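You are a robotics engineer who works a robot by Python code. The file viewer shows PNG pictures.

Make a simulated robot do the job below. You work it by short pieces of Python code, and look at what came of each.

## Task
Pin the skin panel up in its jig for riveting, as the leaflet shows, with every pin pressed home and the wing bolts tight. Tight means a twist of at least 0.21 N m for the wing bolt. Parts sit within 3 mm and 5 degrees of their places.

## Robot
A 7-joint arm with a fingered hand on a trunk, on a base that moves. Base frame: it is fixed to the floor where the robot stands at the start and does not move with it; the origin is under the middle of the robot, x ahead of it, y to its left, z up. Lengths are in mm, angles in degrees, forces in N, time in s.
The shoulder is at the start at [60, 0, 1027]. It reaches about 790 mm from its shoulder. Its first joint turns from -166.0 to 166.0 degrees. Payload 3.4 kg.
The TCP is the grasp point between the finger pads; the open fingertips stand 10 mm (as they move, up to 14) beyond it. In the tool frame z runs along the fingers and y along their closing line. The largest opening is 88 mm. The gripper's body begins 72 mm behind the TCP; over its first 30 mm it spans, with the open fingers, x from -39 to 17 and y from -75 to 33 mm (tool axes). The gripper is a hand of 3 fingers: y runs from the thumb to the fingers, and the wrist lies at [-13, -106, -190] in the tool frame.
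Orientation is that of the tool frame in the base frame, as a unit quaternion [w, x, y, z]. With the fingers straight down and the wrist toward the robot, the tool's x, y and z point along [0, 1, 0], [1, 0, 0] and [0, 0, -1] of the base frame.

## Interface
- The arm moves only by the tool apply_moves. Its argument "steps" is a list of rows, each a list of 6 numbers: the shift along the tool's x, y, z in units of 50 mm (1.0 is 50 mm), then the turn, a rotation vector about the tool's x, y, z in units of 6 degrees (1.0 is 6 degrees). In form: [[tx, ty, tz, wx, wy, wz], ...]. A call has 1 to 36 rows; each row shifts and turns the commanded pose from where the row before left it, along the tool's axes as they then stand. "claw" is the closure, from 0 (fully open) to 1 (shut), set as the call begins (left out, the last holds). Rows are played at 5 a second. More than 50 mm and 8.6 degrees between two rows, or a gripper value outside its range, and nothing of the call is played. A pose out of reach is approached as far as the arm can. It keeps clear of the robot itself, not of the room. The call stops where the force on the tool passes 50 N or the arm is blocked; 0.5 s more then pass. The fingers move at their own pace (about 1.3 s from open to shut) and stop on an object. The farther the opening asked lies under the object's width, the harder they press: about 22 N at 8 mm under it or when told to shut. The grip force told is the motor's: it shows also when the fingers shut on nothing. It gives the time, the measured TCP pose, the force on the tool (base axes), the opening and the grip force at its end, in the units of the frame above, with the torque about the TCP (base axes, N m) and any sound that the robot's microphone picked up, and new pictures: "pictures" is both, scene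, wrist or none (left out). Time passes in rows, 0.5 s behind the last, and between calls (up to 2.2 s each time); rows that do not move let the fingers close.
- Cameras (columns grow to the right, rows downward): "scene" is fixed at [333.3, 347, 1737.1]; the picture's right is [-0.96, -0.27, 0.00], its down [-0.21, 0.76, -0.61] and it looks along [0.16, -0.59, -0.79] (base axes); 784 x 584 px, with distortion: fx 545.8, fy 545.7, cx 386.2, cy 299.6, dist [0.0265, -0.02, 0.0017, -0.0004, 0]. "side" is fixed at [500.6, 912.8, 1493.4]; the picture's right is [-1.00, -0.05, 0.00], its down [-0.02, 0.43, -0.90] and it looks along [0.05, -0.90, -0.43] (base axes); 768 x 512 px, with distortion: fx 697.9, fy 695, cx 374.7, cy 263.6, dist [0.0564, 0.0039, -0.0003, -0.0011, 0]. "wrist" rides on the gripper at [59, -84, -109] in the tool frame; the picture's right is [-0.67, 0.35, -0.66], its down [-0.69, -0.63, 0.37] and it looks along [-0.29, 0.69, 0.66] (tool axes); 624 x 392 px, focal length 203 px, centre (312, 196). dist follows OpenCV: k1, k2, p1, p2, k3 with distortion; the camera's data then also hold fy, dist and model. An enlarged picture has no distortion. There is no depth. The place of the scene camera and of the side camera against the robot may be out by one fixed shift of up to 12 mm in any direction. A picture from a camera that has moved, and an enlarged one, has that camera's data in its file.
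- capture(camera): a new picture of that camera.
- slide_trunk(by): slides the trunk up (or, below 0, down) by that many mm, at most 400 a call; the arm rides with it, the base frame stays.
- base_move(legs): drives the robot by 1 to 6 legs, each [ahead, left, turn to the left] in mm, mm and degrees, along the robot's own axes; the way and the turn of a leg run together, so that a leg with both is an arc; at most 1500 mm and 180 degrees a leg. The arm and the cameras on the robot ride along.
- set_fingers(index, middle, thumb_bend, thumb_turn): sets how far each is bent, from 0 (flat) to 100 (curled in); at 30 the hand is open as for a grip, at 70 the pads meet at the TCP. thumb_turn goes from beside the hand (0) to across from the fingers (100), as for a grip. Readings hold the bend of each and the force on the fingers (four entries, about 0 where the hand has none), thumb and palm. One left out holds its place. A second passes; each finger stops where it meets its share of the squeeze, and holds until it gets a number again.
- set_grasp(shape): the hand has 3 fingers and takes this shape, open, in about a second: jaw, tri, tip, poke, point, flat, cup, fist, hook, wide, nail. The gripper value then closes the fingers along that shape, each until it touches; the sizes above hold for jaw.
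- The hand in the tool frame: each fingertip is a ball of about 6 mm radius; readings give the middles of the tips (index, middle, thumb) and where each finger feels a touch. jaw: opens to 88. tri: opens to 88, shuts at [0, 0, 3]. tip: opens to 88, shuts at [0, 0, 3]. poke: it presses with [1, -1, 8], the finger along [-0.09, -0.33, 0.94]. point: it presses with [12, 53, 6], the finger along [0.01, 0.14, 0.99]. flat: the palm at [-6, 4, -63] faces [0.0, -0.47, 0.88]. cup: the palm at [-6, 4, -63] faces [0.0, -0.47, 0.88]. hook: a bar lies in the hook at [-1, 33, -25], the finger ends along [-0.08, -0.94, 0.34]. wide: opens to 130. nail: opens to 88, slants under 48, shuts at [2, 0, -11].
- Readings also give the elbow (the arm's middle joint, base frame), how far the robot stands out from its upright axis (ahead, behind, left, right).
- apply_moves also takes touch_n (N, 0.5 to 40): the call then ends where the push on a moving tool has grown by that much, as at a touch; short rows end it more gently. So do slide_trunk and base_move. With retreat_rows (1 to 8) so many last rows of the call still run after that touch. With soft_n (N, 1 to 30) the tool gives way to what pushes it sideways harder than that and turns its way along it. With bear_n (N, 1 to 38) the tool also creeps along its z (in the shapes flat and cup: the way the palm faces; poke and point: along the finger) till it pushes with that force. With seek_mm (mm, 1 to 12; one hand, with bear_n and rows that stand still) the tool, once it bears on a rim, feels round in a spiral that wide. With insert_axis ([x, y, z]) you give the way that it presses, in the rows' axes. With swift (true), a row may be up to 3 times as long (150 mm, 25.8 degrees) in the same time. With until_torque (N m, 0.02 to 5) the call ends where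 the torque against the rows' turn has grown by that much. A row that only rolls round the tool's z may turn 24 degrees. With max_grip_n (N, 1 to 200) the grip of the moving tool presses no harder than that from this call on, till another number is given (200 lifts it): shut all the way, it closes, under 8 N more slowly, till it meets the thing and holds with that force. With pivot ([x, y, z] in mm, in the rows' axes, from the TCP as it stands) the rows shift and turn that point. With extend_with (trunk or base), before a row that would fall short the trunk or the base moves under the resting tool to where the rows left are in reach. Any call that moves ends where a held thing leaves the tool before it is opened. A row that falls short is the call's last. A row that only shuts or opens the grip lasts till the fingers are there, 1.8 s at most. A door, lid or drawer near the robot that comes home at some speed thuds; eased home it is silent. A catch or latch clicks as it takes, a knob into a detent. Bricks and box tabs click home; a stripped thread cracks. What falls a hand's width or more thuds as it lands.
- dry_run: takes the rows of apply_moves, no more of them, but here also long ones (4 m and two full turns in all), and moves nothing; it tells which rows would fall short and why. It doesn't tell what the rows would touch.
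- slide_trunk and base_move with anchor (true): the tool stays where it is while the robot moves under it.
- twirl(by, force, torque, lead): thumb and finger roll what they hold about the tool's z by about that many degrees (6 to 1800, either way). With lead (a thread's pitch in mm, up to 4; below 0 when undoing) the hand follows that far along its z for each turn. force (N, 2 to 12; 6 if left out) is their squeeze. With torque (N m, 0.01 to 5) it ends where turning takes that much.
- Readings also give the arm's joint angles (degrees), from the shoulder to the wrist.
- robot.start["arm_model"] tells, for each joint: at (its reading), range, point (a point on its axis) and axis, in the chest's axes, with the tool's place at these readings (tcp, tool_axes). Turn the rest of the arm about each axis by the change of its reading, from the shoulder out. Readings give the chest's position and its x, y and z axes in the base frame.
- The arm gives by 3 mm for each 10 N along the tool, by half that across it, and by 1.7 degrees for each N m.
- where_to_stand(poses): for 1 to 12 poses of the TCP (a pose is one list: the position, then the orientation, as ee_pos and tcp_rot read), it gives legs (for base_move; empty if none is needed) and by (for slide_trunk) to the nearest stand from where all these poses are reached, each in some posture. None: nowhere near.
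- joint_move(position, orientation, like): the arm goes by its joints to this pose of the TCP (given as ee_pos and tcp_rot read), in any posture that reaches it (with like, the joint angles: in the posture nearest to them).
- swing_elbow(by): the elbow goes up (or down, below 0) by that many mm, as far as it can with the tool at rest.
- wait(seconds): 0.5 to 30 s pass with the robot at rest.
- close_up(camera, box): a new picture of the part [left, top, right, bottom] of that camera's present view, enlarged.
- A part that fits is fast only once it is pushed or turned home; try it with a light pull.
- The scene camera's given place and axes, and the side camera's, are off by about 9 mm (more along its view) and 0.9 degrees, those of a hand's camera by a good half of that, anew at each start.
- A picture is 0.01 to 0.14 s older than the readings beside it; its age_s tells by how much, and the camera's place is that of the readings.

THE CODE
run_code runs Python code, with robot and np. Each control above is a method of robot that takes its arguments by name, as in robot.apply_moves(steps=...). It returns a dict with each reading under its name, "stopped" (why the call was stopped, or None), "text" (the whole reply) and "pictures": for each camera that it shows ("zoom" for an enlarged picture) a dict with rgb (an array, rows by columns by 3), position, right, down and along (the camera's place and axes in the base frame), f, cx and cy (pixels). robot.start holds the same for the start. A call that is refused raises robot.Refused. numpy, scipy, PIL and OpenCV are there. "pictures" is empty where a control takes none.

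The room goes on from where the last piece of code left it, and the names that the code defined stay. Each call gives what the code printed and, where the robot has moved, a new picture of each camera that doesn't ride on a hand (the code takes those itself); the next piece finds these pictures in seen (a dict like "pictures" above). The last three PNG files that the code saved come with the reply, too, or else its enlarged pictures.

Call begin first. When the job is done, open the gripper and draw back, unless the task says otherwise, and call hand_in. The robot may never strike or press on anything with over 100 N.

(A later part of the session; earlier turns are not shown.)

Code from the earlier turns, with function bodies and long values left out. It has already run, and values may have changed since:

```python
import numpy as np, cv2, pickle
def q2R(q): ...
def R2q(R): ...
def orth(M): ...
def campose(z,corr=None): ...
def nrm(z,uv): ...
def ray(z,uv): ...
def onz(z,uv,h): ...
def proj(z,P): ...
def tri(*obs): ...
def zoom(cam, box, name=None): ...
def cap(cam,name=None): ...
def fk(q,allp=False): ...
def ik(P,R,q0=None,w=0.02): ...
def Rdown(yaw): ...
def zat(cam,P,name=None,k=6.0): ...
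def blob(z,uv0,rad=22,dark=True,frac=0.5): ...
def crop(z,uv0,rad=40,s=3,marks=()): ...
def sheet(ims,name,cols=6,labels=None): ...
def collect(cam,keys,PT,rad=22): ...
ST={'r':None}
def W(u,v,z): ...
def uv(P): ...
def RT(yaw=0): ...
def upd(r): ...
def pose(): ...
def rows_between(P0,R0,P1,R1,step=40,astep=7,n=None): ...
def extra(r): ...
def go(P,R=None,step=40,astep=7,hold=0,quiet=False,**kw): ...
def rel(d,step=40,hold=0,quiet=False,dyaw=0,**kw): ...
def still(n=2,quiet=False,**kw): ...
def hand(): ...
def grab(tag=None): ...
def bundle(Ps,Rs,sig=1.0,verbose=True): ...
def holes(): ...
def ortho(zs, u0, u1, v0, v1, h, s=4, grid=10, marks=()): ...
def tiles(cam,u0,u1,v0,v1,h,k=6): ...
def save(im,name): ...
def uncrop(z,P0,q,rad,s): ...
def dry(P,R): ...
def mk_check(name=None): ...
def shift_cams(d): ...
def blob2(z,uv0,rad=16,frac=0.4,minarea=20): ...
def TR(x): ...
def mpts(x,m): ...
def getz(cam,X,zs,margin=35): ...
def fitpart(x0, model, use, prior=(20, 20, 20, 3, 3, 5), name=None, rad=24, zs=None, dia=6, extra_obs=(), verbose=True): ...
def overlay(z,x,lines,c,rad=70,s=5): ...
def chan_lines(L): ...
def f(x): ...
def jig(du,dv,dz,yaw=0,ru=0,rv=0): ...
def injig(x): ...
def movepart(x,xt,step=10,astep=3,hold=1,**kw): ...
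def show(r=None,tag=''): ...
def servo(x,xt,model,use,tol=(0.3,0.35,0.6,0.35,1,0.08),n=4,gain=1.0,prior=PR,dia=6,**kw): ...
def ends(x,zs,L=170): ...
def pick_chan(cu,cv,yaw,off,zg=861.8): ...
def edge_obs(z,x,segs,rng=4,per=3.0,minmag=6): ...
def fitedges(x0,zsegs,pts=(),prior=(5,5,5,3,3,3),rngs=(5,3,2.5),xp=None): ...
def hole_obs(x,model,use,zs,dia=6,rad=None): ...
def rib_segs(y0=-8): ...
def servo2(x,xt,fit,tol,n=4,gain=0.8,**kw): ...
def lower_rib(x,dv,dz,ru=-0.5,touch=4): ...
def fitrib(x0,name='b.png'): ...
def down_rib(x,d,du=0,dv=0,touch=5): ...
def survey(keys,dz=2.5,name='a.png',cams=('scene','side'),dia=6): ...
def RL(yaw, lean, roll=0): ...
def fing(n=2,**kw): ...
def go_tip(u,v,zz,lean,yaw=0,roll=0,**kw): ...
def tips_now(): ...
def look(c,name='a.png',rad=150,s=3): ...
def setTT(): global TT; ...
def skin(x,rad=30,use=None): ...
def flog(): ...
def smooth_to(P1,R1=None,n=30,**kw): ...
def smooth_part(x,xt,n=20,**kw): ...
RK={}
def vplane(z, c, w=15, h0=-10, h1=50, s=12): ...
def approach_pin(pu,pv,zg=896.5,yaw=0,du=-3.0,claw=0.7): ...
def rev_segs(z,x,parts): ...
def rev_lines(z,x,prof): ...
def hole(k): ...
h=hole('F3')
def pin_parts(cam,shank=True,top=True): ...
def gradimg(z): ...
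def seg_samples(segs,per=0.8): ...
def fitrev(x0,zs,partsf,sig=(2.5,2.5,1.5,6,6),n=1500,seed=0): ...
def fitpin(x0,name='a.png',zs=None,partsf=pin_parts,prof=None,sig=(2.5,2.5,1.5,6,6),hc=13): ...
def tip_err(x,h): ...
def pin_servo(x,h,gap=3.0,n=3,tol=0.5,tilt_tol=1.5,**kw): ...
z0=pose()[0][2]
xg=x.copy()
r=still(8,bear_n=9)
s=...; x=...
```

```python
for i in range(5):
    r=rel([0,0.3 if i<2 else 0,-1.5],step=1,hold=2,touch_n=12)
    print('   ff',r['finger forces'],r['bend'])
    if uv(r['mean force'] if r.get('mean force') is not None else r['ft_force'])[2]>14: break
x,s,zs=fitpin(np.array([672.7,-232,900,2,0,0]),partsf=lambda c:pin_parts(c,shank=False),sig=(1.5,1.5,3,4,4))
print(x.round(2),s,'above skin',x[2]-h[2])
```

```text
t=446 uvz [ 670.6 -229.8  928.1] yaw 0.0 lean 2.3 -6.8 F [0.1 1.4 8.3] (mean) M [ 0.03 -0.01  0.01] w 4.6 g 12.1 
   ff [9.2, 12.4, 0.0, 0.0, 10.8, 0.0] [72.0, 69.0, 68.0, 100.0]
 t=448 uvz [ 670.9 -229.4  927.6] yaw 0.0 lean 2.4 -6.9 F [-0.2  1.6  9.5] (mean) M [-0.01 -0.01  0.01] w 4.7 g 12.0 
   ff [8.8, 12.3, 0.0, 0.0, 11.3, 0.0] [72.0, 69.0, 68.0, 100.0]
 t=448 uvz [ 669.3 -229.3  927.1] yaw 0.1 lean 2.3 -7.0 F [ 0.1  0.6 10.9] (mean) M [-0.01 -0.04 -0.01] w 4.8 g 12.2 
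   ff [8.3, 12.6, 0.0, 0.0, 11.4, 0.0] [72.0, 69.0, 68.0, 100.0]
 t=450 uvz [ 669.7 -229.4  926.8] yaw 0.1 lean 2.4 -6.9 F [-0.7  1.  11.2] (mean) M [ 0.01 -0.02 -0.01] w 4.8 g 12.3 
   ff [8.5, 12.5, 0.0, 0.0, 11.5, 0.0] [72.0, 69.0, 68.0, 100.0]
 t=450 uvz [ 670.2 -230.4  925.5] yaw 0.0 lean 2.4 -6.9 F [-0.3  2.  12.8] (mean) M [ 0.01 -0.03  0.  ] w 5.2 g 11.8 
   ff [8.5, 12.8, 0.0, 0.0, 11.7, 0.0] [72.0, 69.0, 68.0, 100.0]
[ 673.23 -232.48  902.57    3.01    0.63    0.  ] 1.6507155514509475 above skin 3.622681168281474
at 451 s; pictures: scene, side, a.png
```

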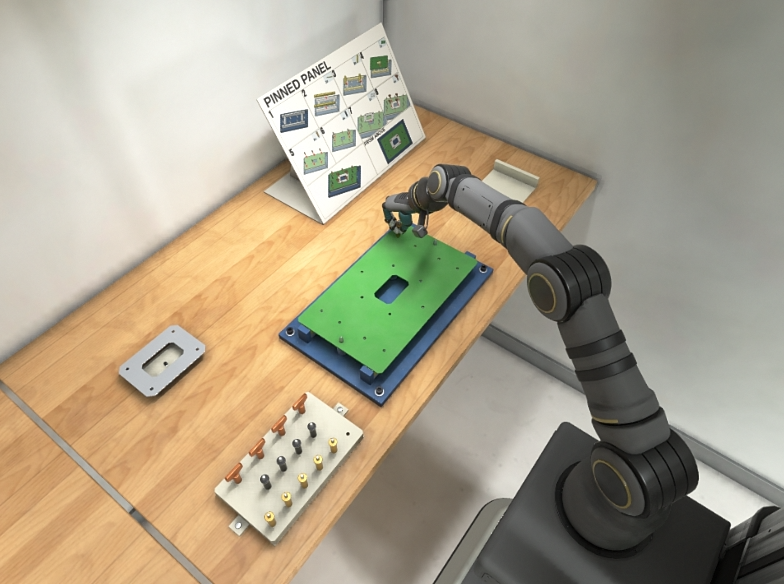

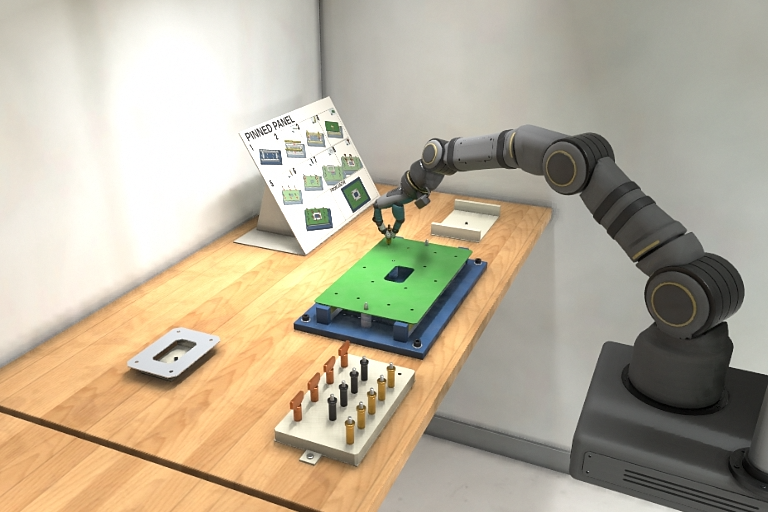

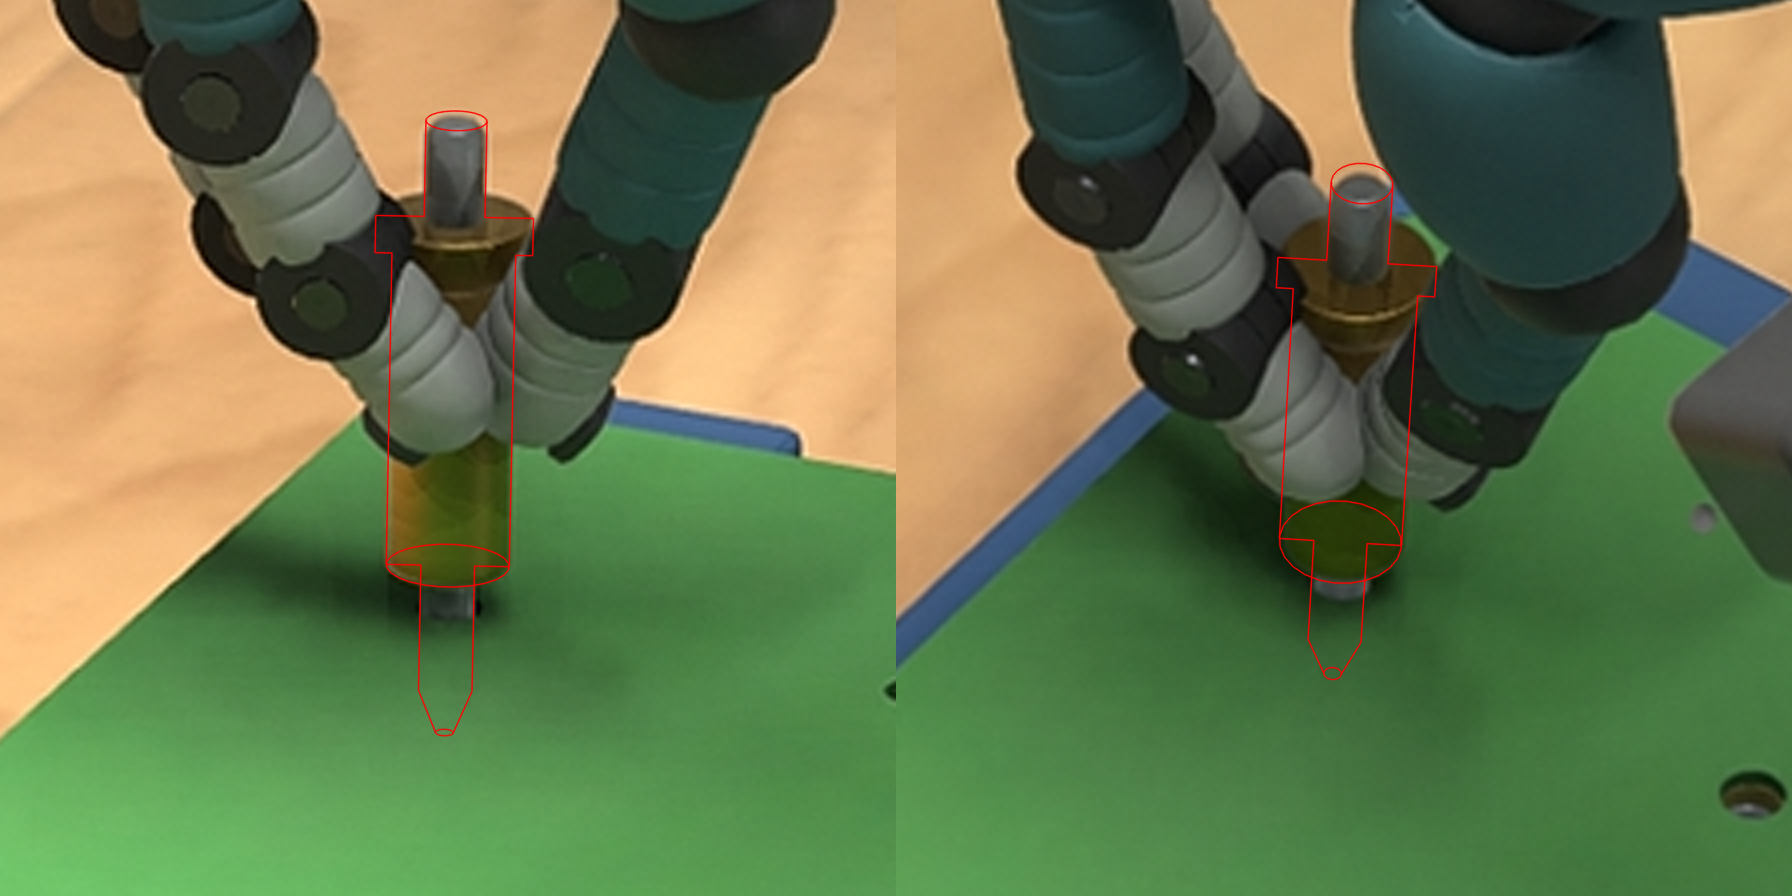

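```python
r=still(4,claw=1.0,max_grip_n=22)
for i in range(5):
    P=uv(pose()[0])
    r=go(W(669.5,-228.6,P[2]-2.0),step=1,hold=2,touch_n=12)
    print('   ff',r['finger forces'],r['bend'])
    if uv(r['mean force'] if r.get('mean force') is not None else r['ft_force'])[2]>22: break
x,s,zs=fitpin(np.array([672.7,-232,900,2,0,0]),partsf=lambda c:pin_parts(c,shank=False),sig=(1.5,1.5,3,4,4))
print(x.round(2),s,'above skin',x[2]-h[2])
```

```text
t=451 uvz [ 669.5 -231.2  923.3] yaw 0.0 lean 2.4 -7.0 F [0.3 0.5 9.9] (mean) M [-0.02 -0.02  0.03] w 3.5 g 22.0 
 t=453 uvz [ 669.1 -229.1  920.3] yaw 0.0 lean 2.4 -7.2 F [ 0.4 -1.3  9. ] (mean) M [-0.04 -0.03  0.05] w 3.8 g 21.6 
    heard: snap
   ff [1.6, 17.1, 0.0, 0.1, 18.7, 0.0] [73.0, 68.0, 68.0, 100.0]
 t=454 uvz [ 669.2 -229.2  920.1] yaw 0.1 lean 2.6 -7.1 F [-0.3 -1.9 11.7] (mean) M [-0.03 -0.1   0.03] w 3.8 g 21.9 
   ff [0.7, 18.9, 0.0, 0.1, 19.6, 0.0] [73.0, 68.0, 68.0, 100.0]
 t=455 uvz [ 669.4 -228.9  919.8] yaw 0.1 lean 2.6 -7.3 F [-1.3 -2.8 14.6] (mean) M [-0.07 -0.08 -0.01] w 4.3 g 21.9 
   ff [1.9, 20.7, 0.0, 0.1, 21.3, 0.0] [73.0, 68.0, 68.0, 100.0]
 t=457 uvz [ 666.6 -230.9  913.3] yaw -0.1 lean 2.1 -7.0 F [-8.  -3.6  9.1] (mean) M [-0.12 -0.02 -0.02] w 2.0 g 22.2 
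   ff [3.7, 17.6, 0.0, 0.0, 25.0, 0.0] [74.0, 73.0, 71.0, 100.0]
 t=459 uvz [ 667.6 -229.7  914.1] yaw -0.2 lean 2.2 -7.3 F [-15.6  -7.4  11.2] (mean) M [-0.15 -0.07 -0.09] w 0.1 g 22.4 
   ff [6.0, 27.5, 0.1, 0.1, 37.3, 0.0] [73.0, 73.0, 72.0, 100.0]
[ 674.29 -231.95  899.27    0.36    6.07    0.  ] 1.0268792926764052 above skin 0.3248872676776955
at 459 s; pictures: scene, side, a.png
```

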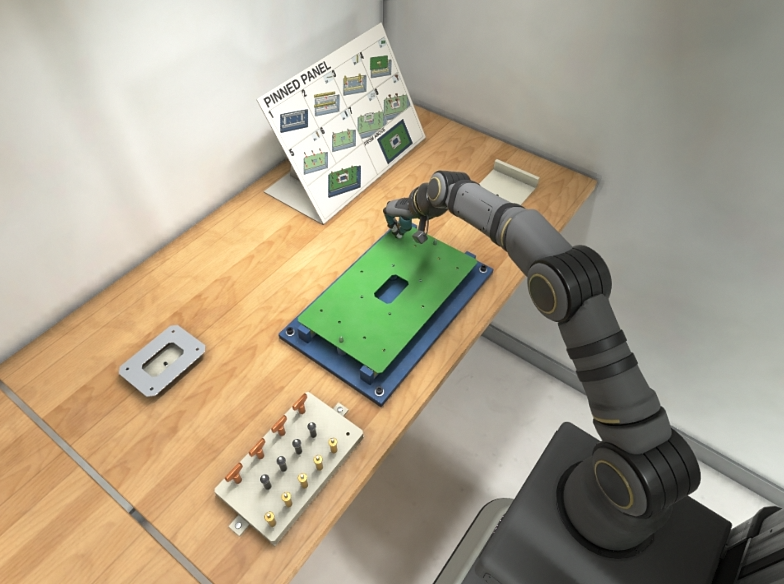

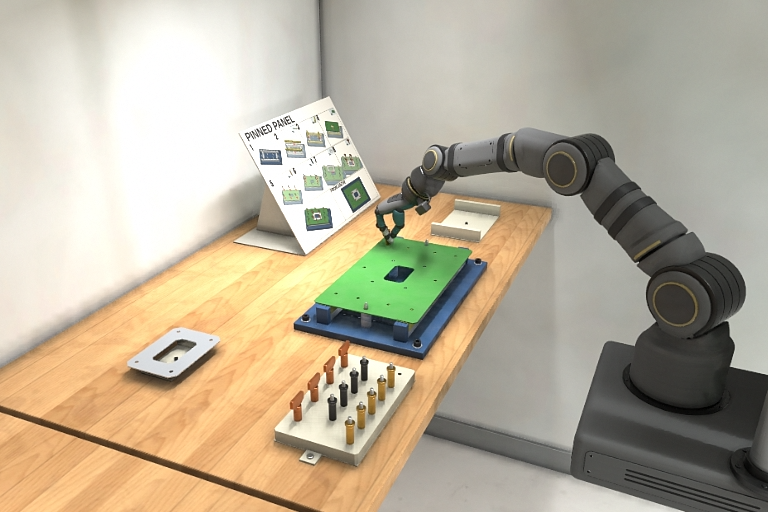

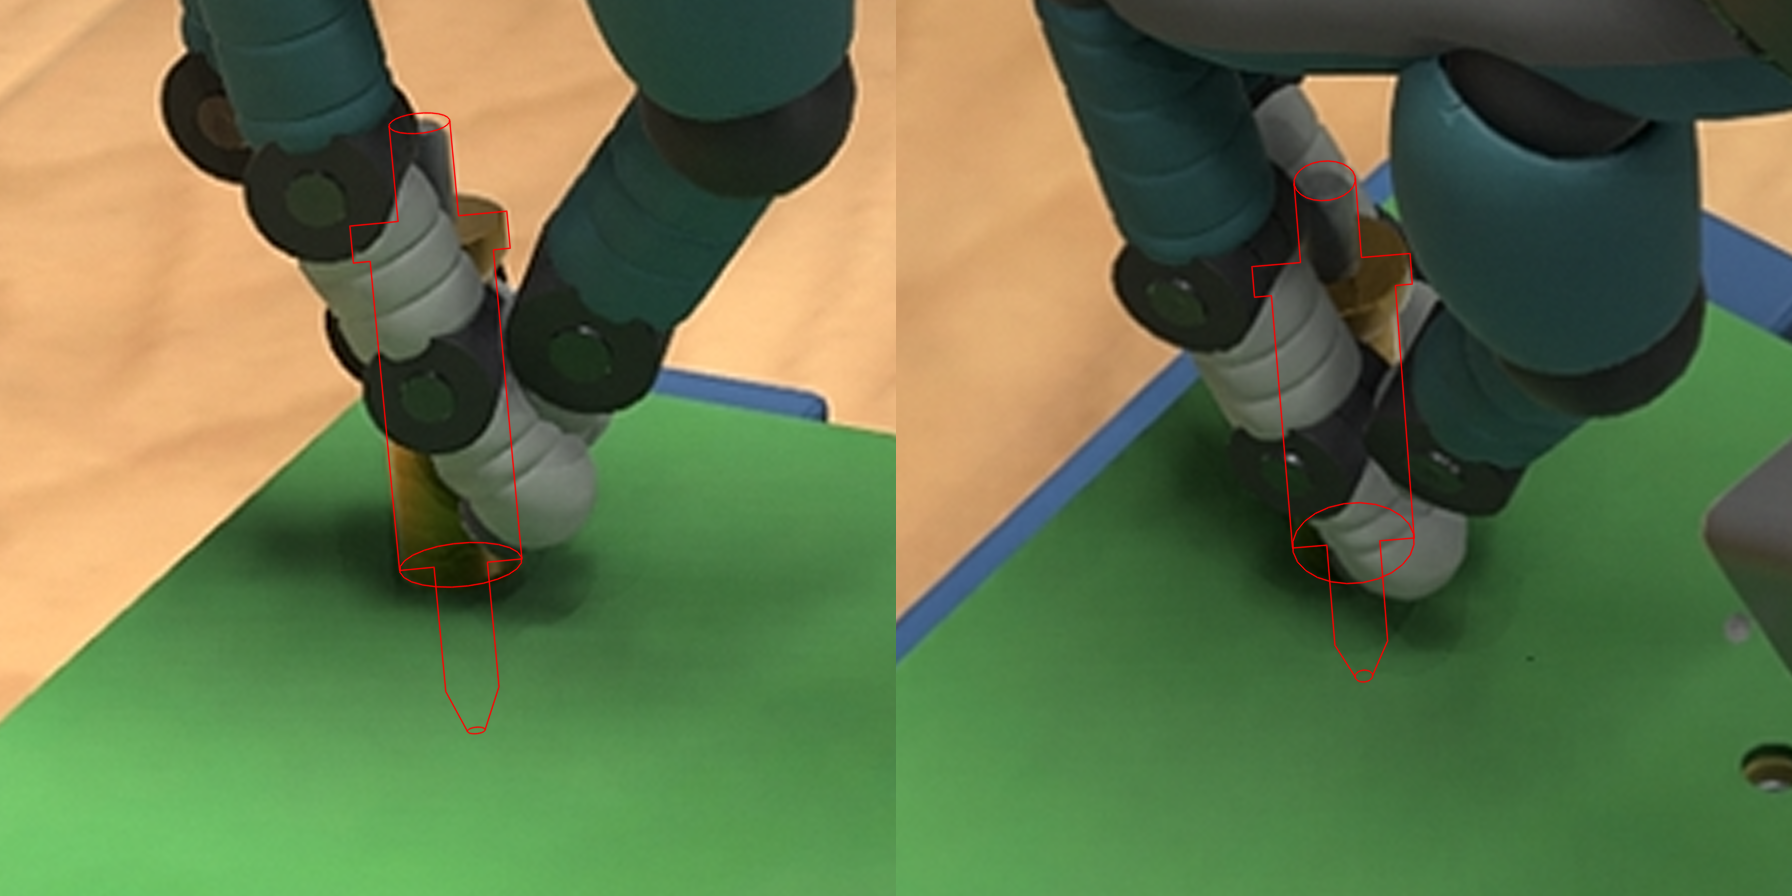

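```python
r=still(5,claw=0.6,max_grip_n=12); hand()
r=rel([0,0,45],step=8,touch_n=5)
x,s,zs=fitpin(np.array([672.7,-232,899.2,0,0,0]),partsf=lambda c:pin_parts(c,shank=False),sig=(1.5,1.5,3,4,4))
print(x.round(2),s,'above skin',x[2]-h[2])
```

```text
t=463 uvz [ 667.2 -233.8  913.2] yaw -0.5 lean 2.1 -7.7 F [-2.8  0.4  0.2] (mean) M [-0.01 -0.03 -0.02] w 36.1 g 0.0 
shape tri bend [54.0, 54.0, 53.0, 100.0] ff [0.1, 0.1, 0.0, 0.1, 0.0, 0.0] tips [[6.9, 22.6, 3.0], [-6.3, 24.1, 3.4], [-0.3, -23.9, 2.5]] q [27.0, 49.3, 0.4, 60.2, 19.7, 33.6, -42.6]
 t=466 uvz [ 674.6 -223.6  952.5] yaw 0.0 lean 2.4 -7.0 F [ 0.8 -0.3 -0.2]  M [ 0.05 -0.01  0.02] w 36.1 g 0.2 
[ 672.95 -232.16  899.62    1.57    0.05    0.  ] 1.7639583276681594 above skin 0.6720857894515575
at 466 s; pictures: scene, side, a.png
```

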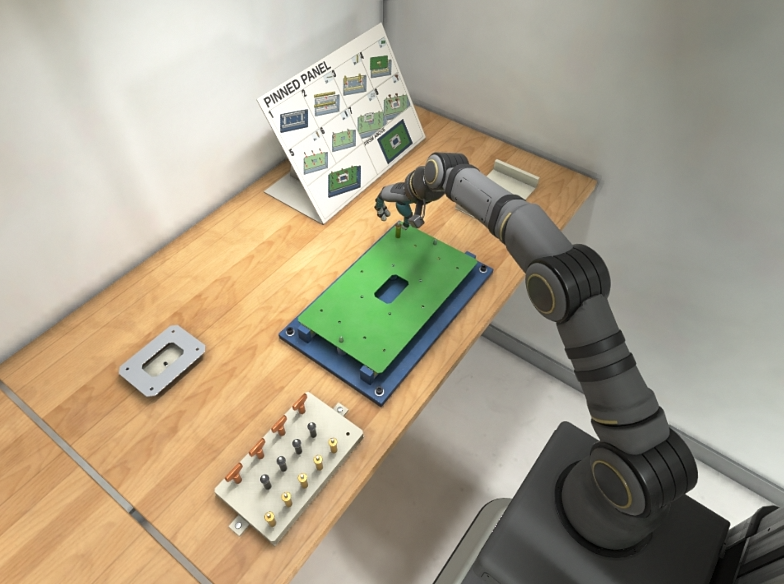

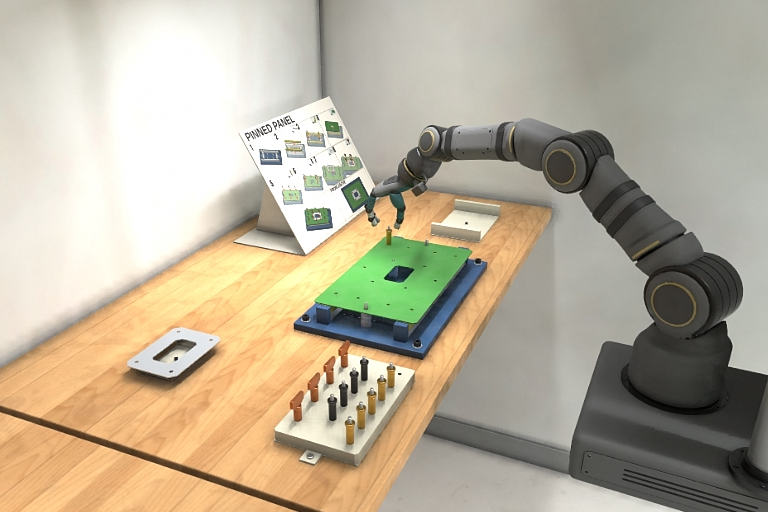

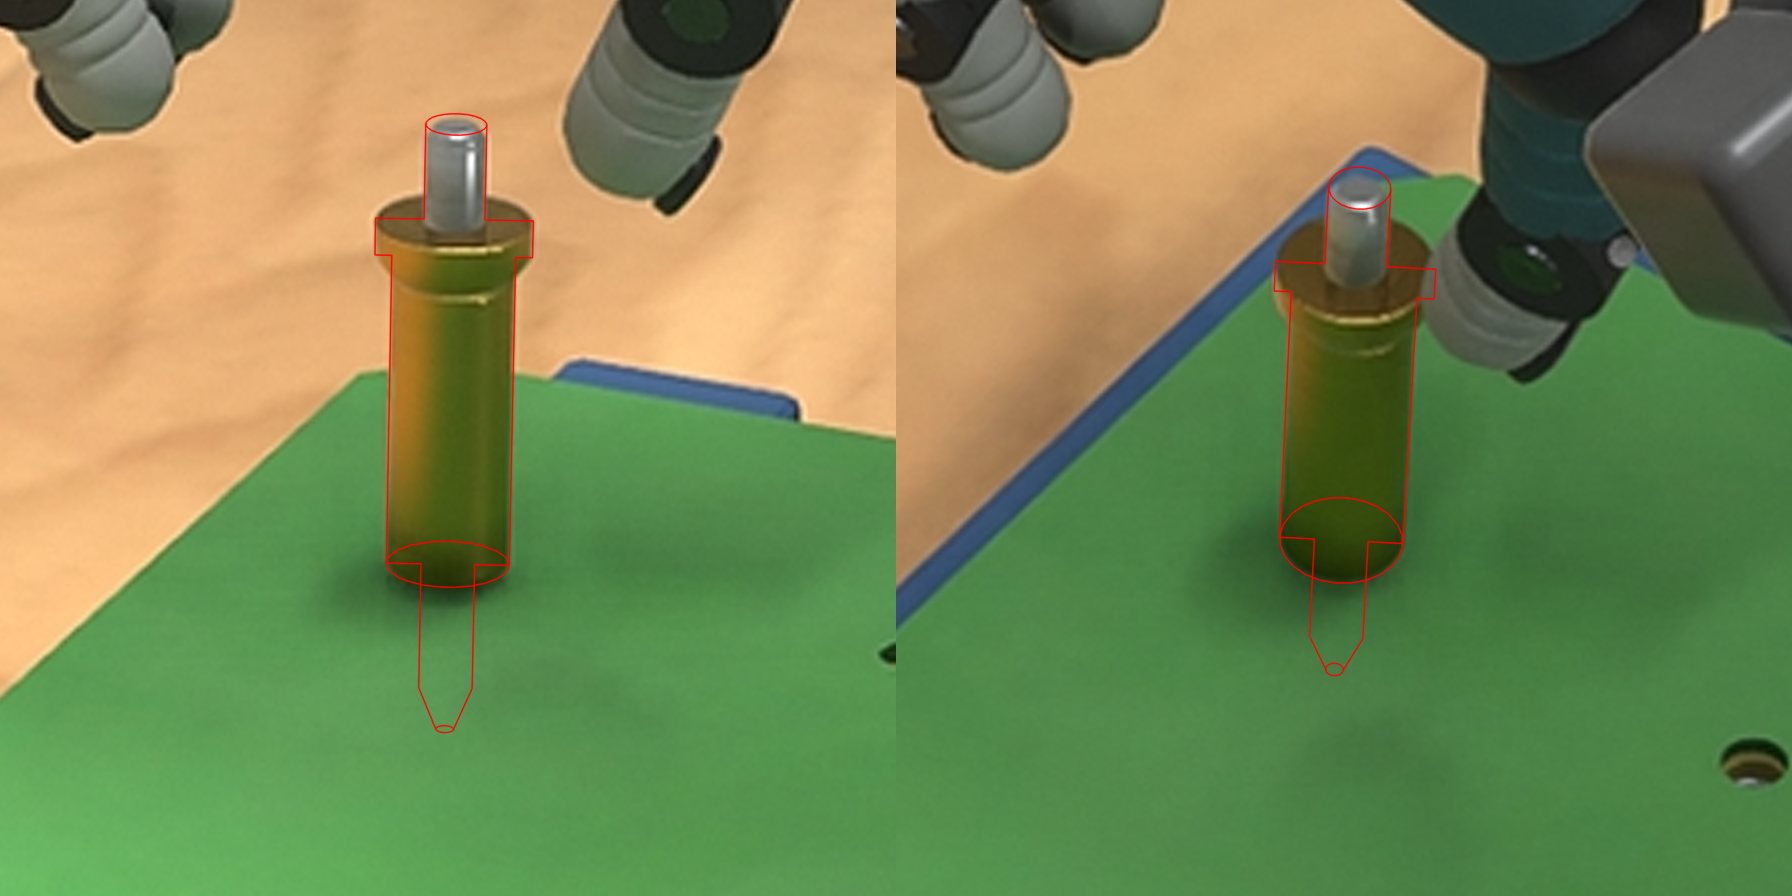

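```python
xr,s,_=fitpin(np.array([480.9,209,870,0,0,0]),name='b.png',partsf=lambda c:pin_parts(c,shank=False),sig=(1.5,1.5,2,3,3)); print('rack pin',xr.round(2),s)
top=uv(mpts(x,[0,0,42])); print('top',top)
go(W(top[0]-1.5,top[1],975),RT(0),step=15,hold=1)
r=upd(robot.set_grasp(shape='poke')); show(); hand()
P,R=pose(); tips=[uv(P+R@np.array(t)) for t in r['fingertips']]; print(np.round(tips,1))
zs=look(W(top[0],top[1],960),rad=220,s=2)
```

```text
rack pin [481.21 209.   869.81   0.75   0.48   0.  ] 2.1053686155637887
top [ 672.99 -233.31  941.6 ]
 t=467 uvz [ 671.7 -232.5  975.8] yaw 0.0 lean -0.3 0.1 F [ 1.   0.3 -0.6]  M [-0.01  0.01  0.01] w 36.1 g 0.0 
 t=468 uvz [ 671.7 -232.5  975.6] yaw 0.0 lean -0.3 0.1 F [ 0.3 -0.5  0.5]  M [ 0.   -0.01 -0.02] w 0.2 g 0.0 
shape poke bend [65.0, 91.0, 100.0, 92.0] ff [0.0, 0.0, 0.0, 0.0, 0.0, 0.0] tips [[1.3, 6.2, 4.2], [-8.1, -3.1, -37.4], [9.4, 2.0, -32.6]] q [28.7, 56.4, 0.3, 35.9, 20.5, 56.5, -36.0]
[[ 677.9 -231.2  971.4]
 [ 668.9 -240.7 1013. ]
 [ 673.9 -223.2 1008.2]]
at 468 s; pictures: scene, side, b.png, a.png
```

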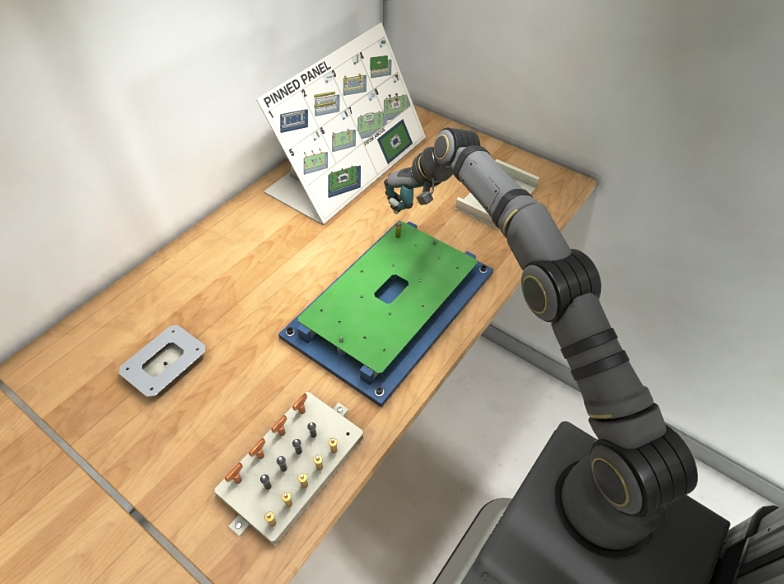

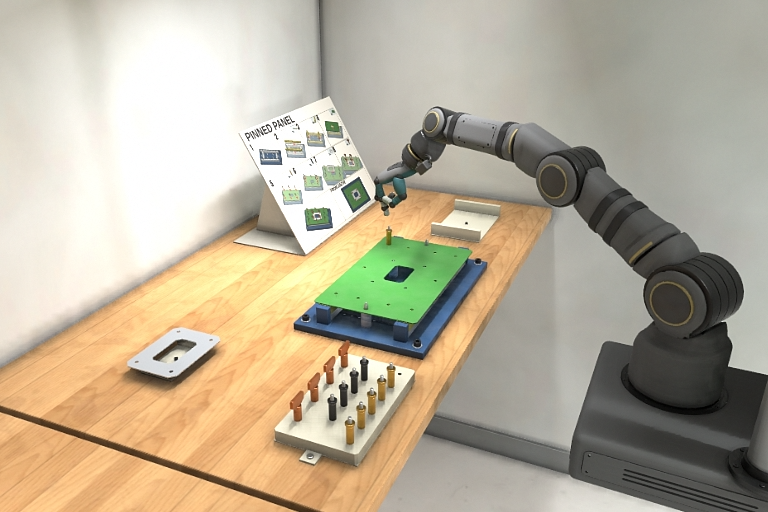

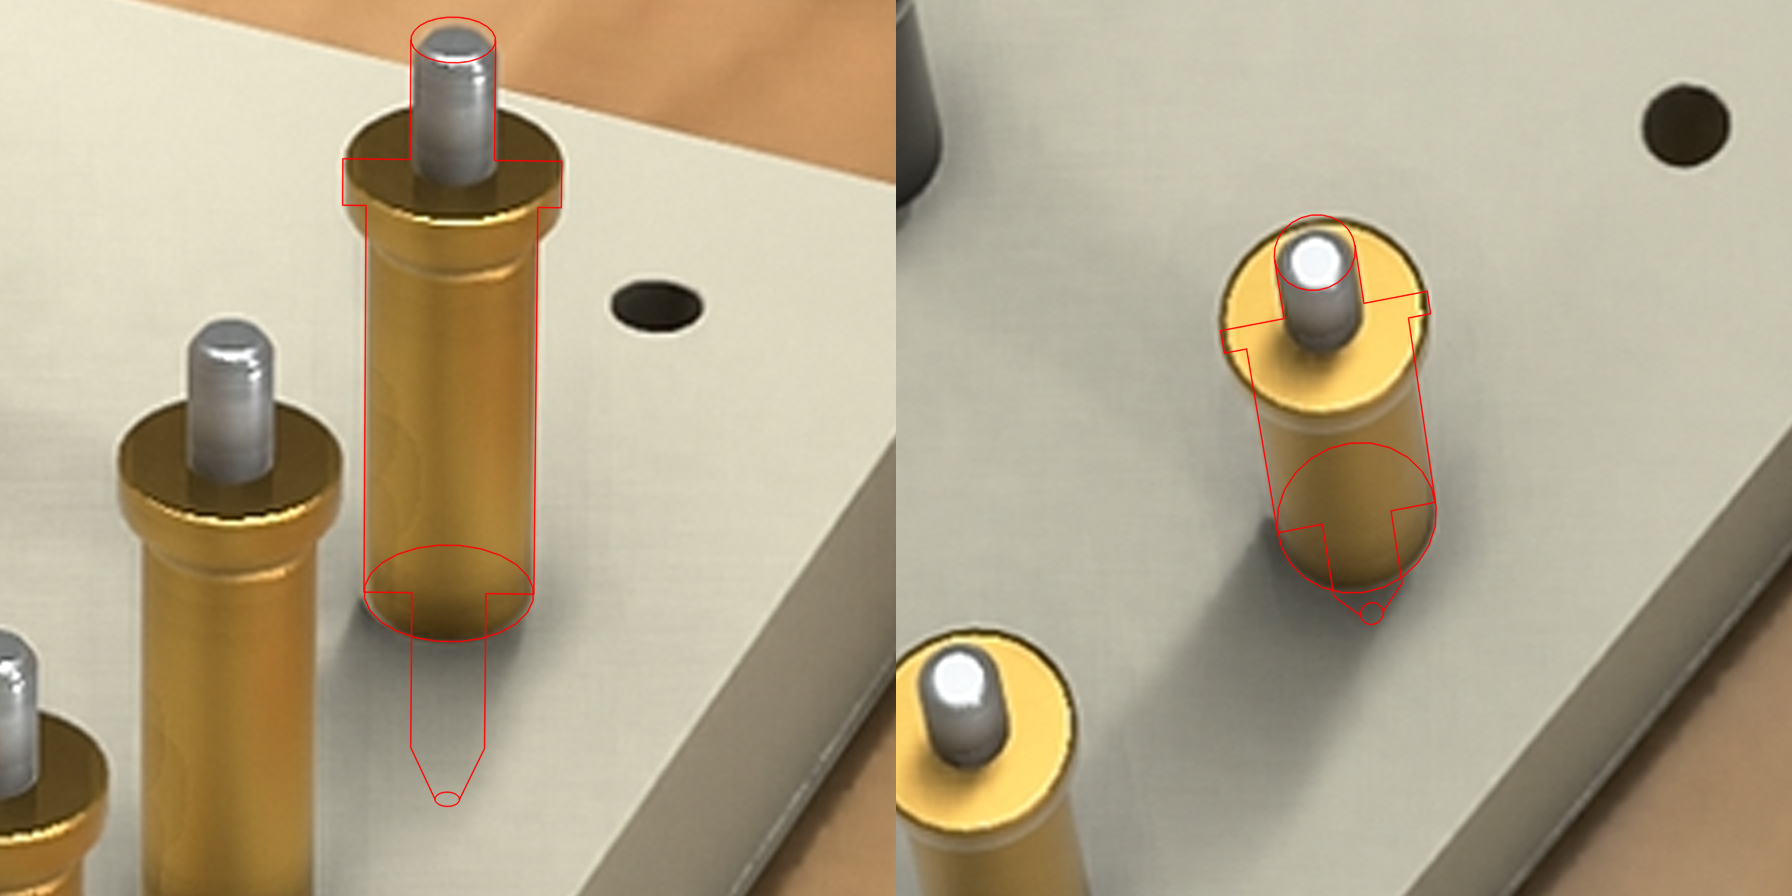

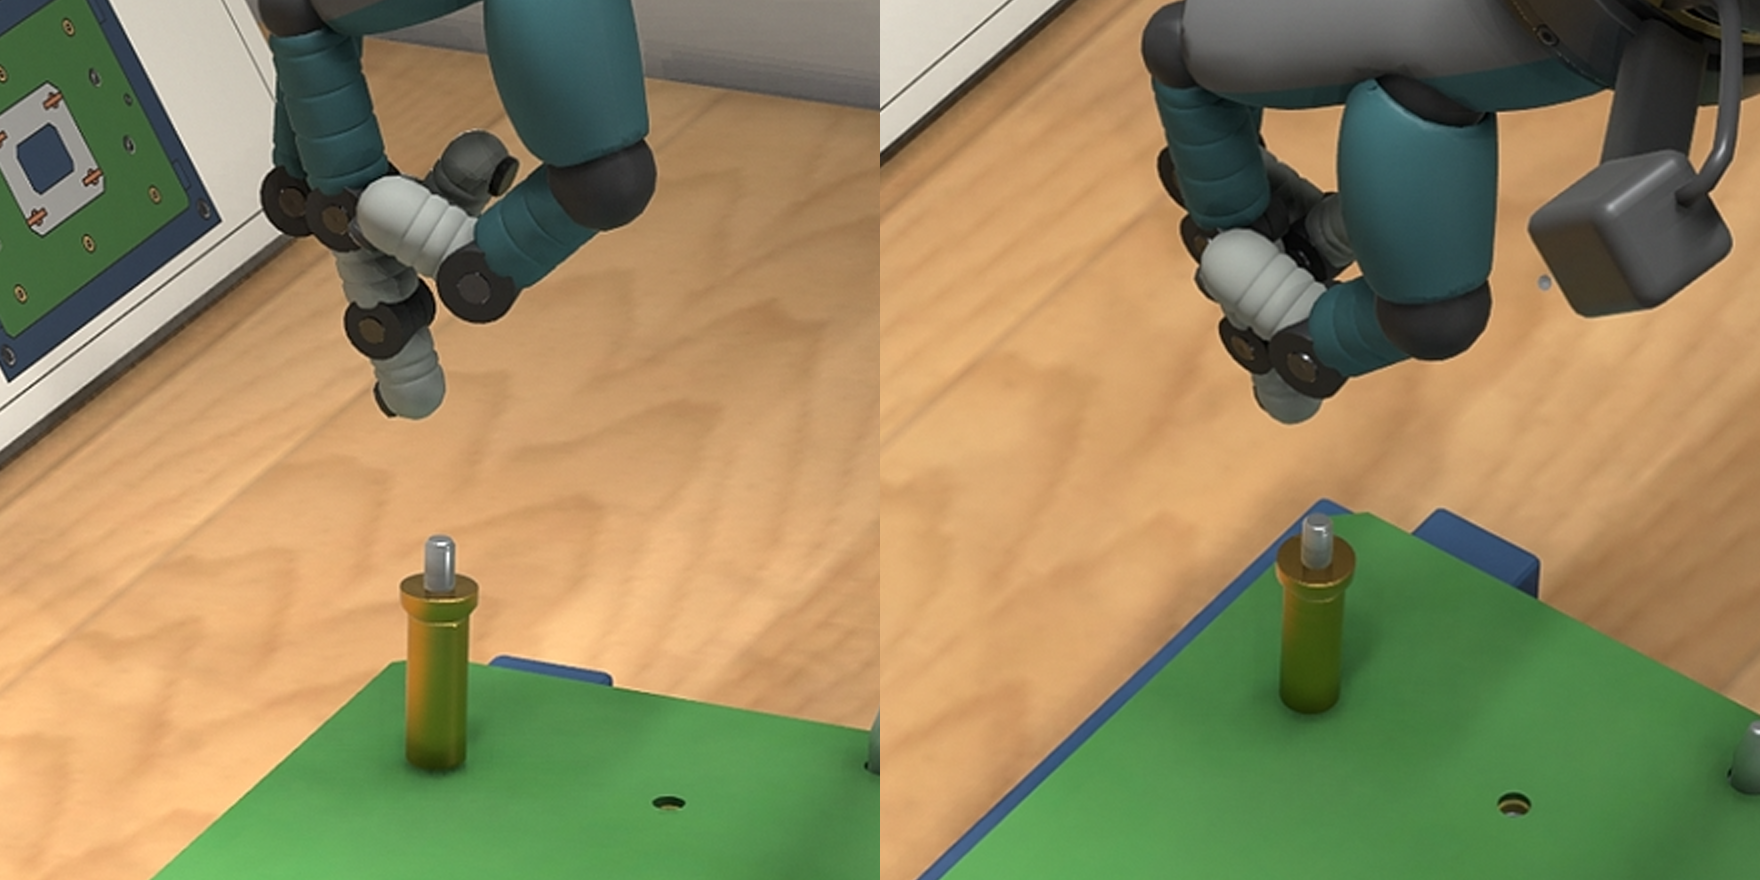

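```python
r=still(3); hand()
def tipw(i=0):
    P,R=pose(); return uv(P+R@np.array(ST['r']['fingertips'][i]))
def rows_rel(d,n,hold=0):
    P,R=pose(); v=R.T@W(*d)/n/50
    return [[float(v[0]),float(v[1]),float(v[2]),0,0,0]]*n+[[0]*6]*hold
def Fz():
    r=ST['r']; mf=r.get('mean force'); return uv(mf if mf is not None else r['ft_force'])
tgt=np.array([top[0]-1.5,top[1]+0.3,top[2]+6+4])
for i in range(3):
    d=tgt-tipw()
    if np.linalg.norm(d)<0.6: break
    rel(d,step=8,hold=1)
print(tipw().round(1))
zs=look(W(top[0],top[1],top[2]),rad=110,s=4)
```

```text
t=469 uvz [ 671.7 -232.5  975.6] yaw 0.0 lean -0.3 0.1 F [-0.3 -0.  -0.1] (mean) M [-0.02 -0.03 -0.02] w 0.2 g 0.1 
shape poke bend [71.0, 93.0, 100.0, 100.0] ff [0.0, 0.0, 0.0, 0.0, 0.1, 0.1] tips [[1.3, 0.9, 2.5], [-7.0, -3.2, -39.1], [5.0, -2.2, -34.2]] q [28.7, 56.4, 0.3, 35.9, 20.5, 56.5, -36.0]
 t=470 uvz [ 670.2 -235.7  953.2] yaw 0.1 lean -0.3 0.1 F [ 0.2 -0.7 -0.2]  M [-0.01 -0.01 -0.03] w 0.2 g 0.0 
 t=471 uvz [ 670.5 -236.   953.8] yaw 0.0 lean -0.3 0.1 F [ 0.4  0.9 -0.2]  M [-0.01  0.02 -0.01] w 0.2 g 0.0 
 t=471 uvz [ 668.9 -234.1  953.3] yaw 0.0 lean -0.3 0.1 F [-0.   0.1  0.5]  M [-0.03 -0.01  0.  ] w 0.2 g 0.0 
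[ 670.8 -232.   951.4]
at 471 s; pictures: scene, side, a.png
```

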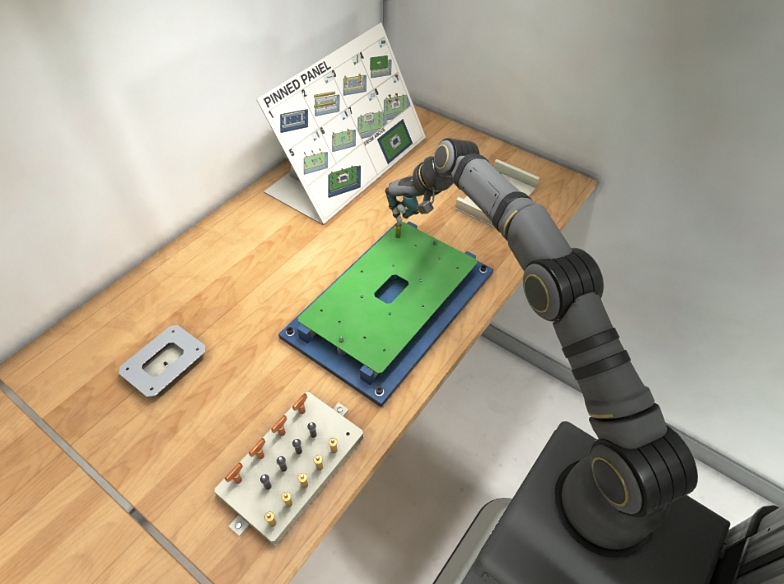

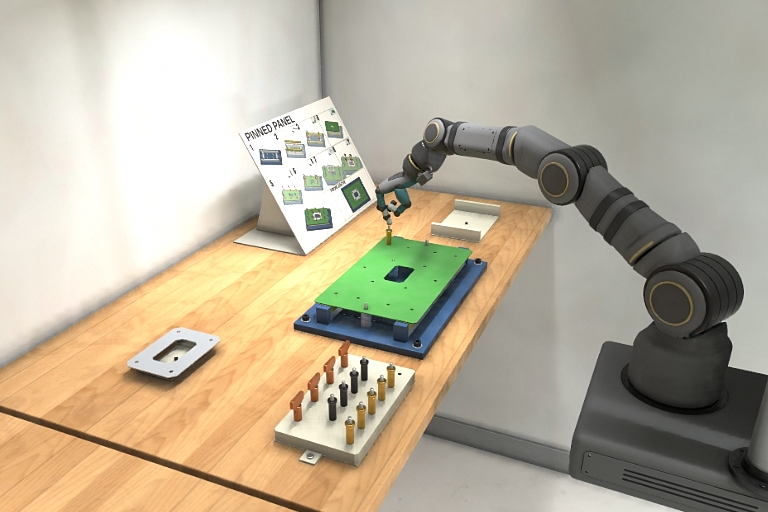

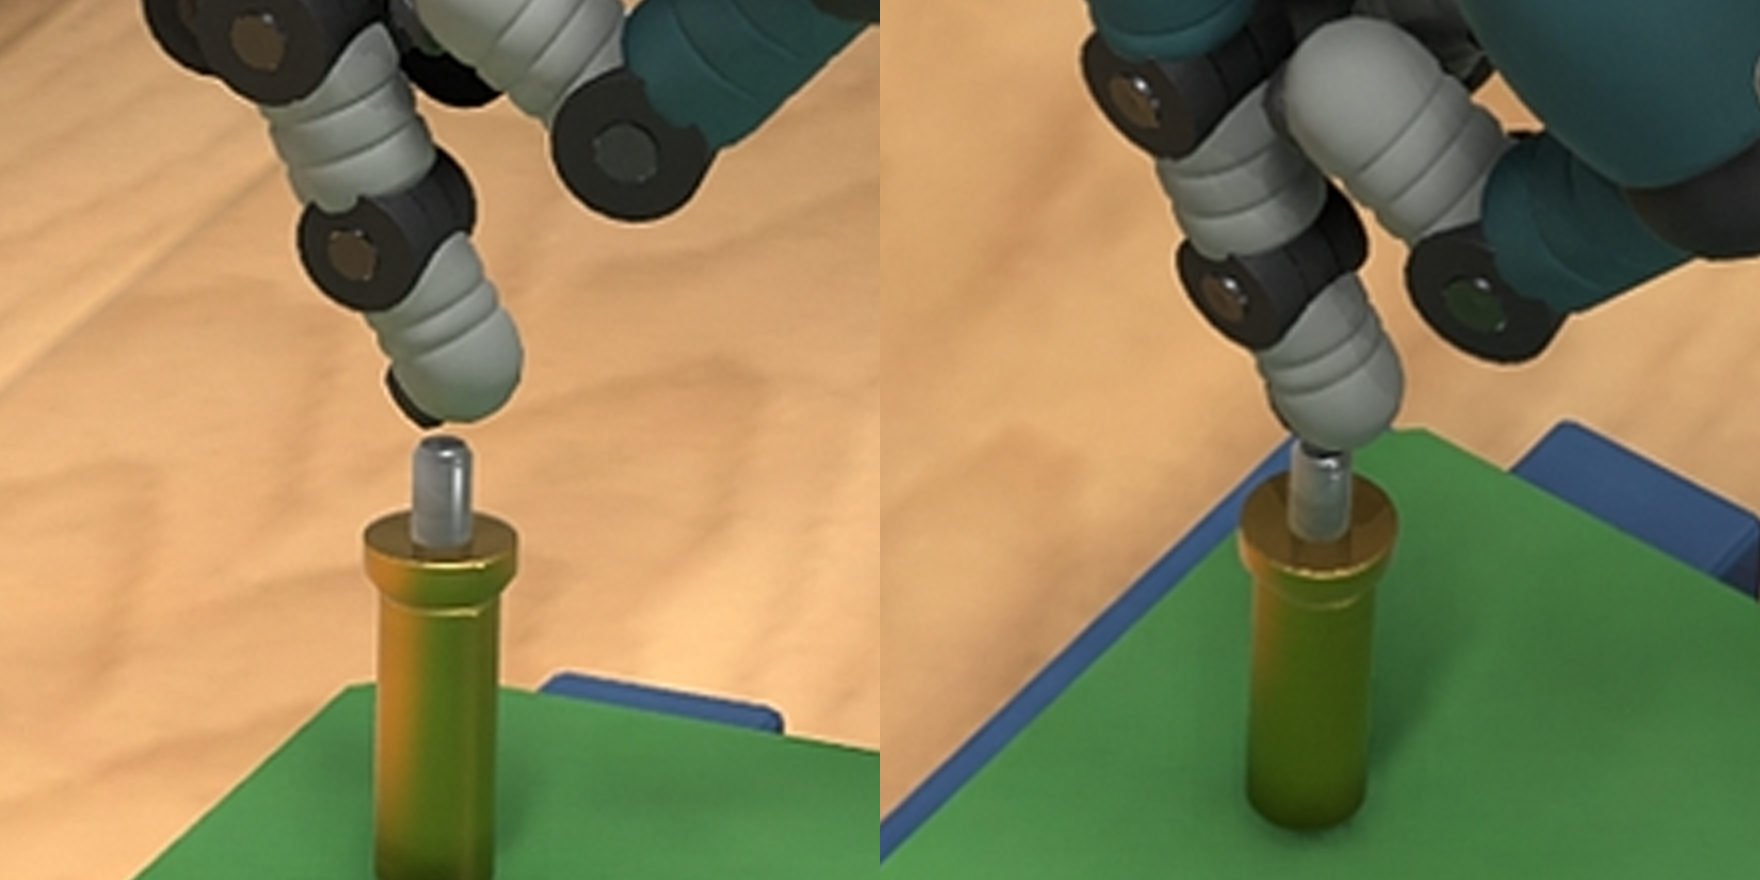

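```python
upd(robot.apply_moves(steps=rows_rel([1.3,0,0],1,2))); show()
r=upd(robot.apply_moves(steps=rows_rel([0,0,-8],8),touch_n=3)); show(); print(r.get('touch'))
for i in range(5):
    r=upd(robot.apply_moves(steps=rows_rel([0,0,-1.6],2,3))); show(); print('   ',r['fingertips'][0],r['bend'],r.get('touch'))
    if Fz()[2]>18: break
zs=look(W(top[0],top[1],top[2]-12),rad=110,s=4)
```

```text
t=472 uvz [ 668.9 -234.   953.4] yaw 0.0 lean -0.3 0.1 F [-0.2 -0.1 -0.2] (mean) M [0.03 0.03 0.02] w 0.2 g 0.1 
 t=474 uvz [ 670.3 -234.3  951.4] yaw 0.0 lean -0.3 0.2 F [ 0.3 -0.6  1.8]  M [ 0.05  0.03 -0.06] w 0.2 g 0.1 STOP:stopped in row 6: the force on the tool changed by as much as was asked; the commanded pose now lies on the row's line, as far along as the tool got
[[2.4, 3.3, 9.0], None, None]
 t=475 uvz [ 668.3 -234.1  950.5] yaw 0.0 lean -0.3 0.1 F [-0.5  0.2  0.3] (mean) M [-0.01  0.03 -0.03] w 0.2 g 0.0 
    [1.8, -1.3, 2.4] [71.0, 93.0, 100.0, 100.0] [[-0.2, 1.5, 8.2], None, None]
 t=476 uvz [ 667.8 -233.9  950.1] yaw 0.0 lean -0.3 0.1 F [-1.1  0.3  2. ] (mean) M [ 0.02 -0.03  0.02] w 0.2 g 0.0 
    [2.3, -0.5, 2.2] [71.0, 93.0, 100.0, 100.0] [[-0.2, 3.6, 8.4], None, None]
 t=478 uvz [ 669.2 -233.7  948.7] yaw 0.0 lean -0.3 0.2 F [-1.7  0.8  2.6] (mean) M [-0.02 -0.02 -0.01] w 0.2 g 0.1 
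    [2.0, 0.7, 3.0] [71.0, 93.0, 100.0, 100.0] [[0.6, 4.8, 6.7], None, None]
 t=479 uvz [ 668.7 -233.3  946.6] yaw 0.1 lean -0.3 0.1 F [-2.1  0.6  3.3] (mean) M [ 0.01 -0.01  0.  ] w 0.2 g 0.1 
    [1.9, -0.7, 2.5] [71.0, 93.0, 100.0, 100.0] [[0.5, 4.3, 5.2], None, None]
 t=480 uvz [ 669.4 -234.1  944.9] yaw 0.0 lean -0.3 0.2 F [-2.   0.3  2.5] (mean) M [-0.02  0.   -0.03] w 0.2 g 0.0 
    [0.7, -0.1, 1.8] [71.0, 93.0, 100.0, 100.0] [[0.1, 5.1, 2.2], None, None]
at 480 s; pictures: scene, side, a.png
```

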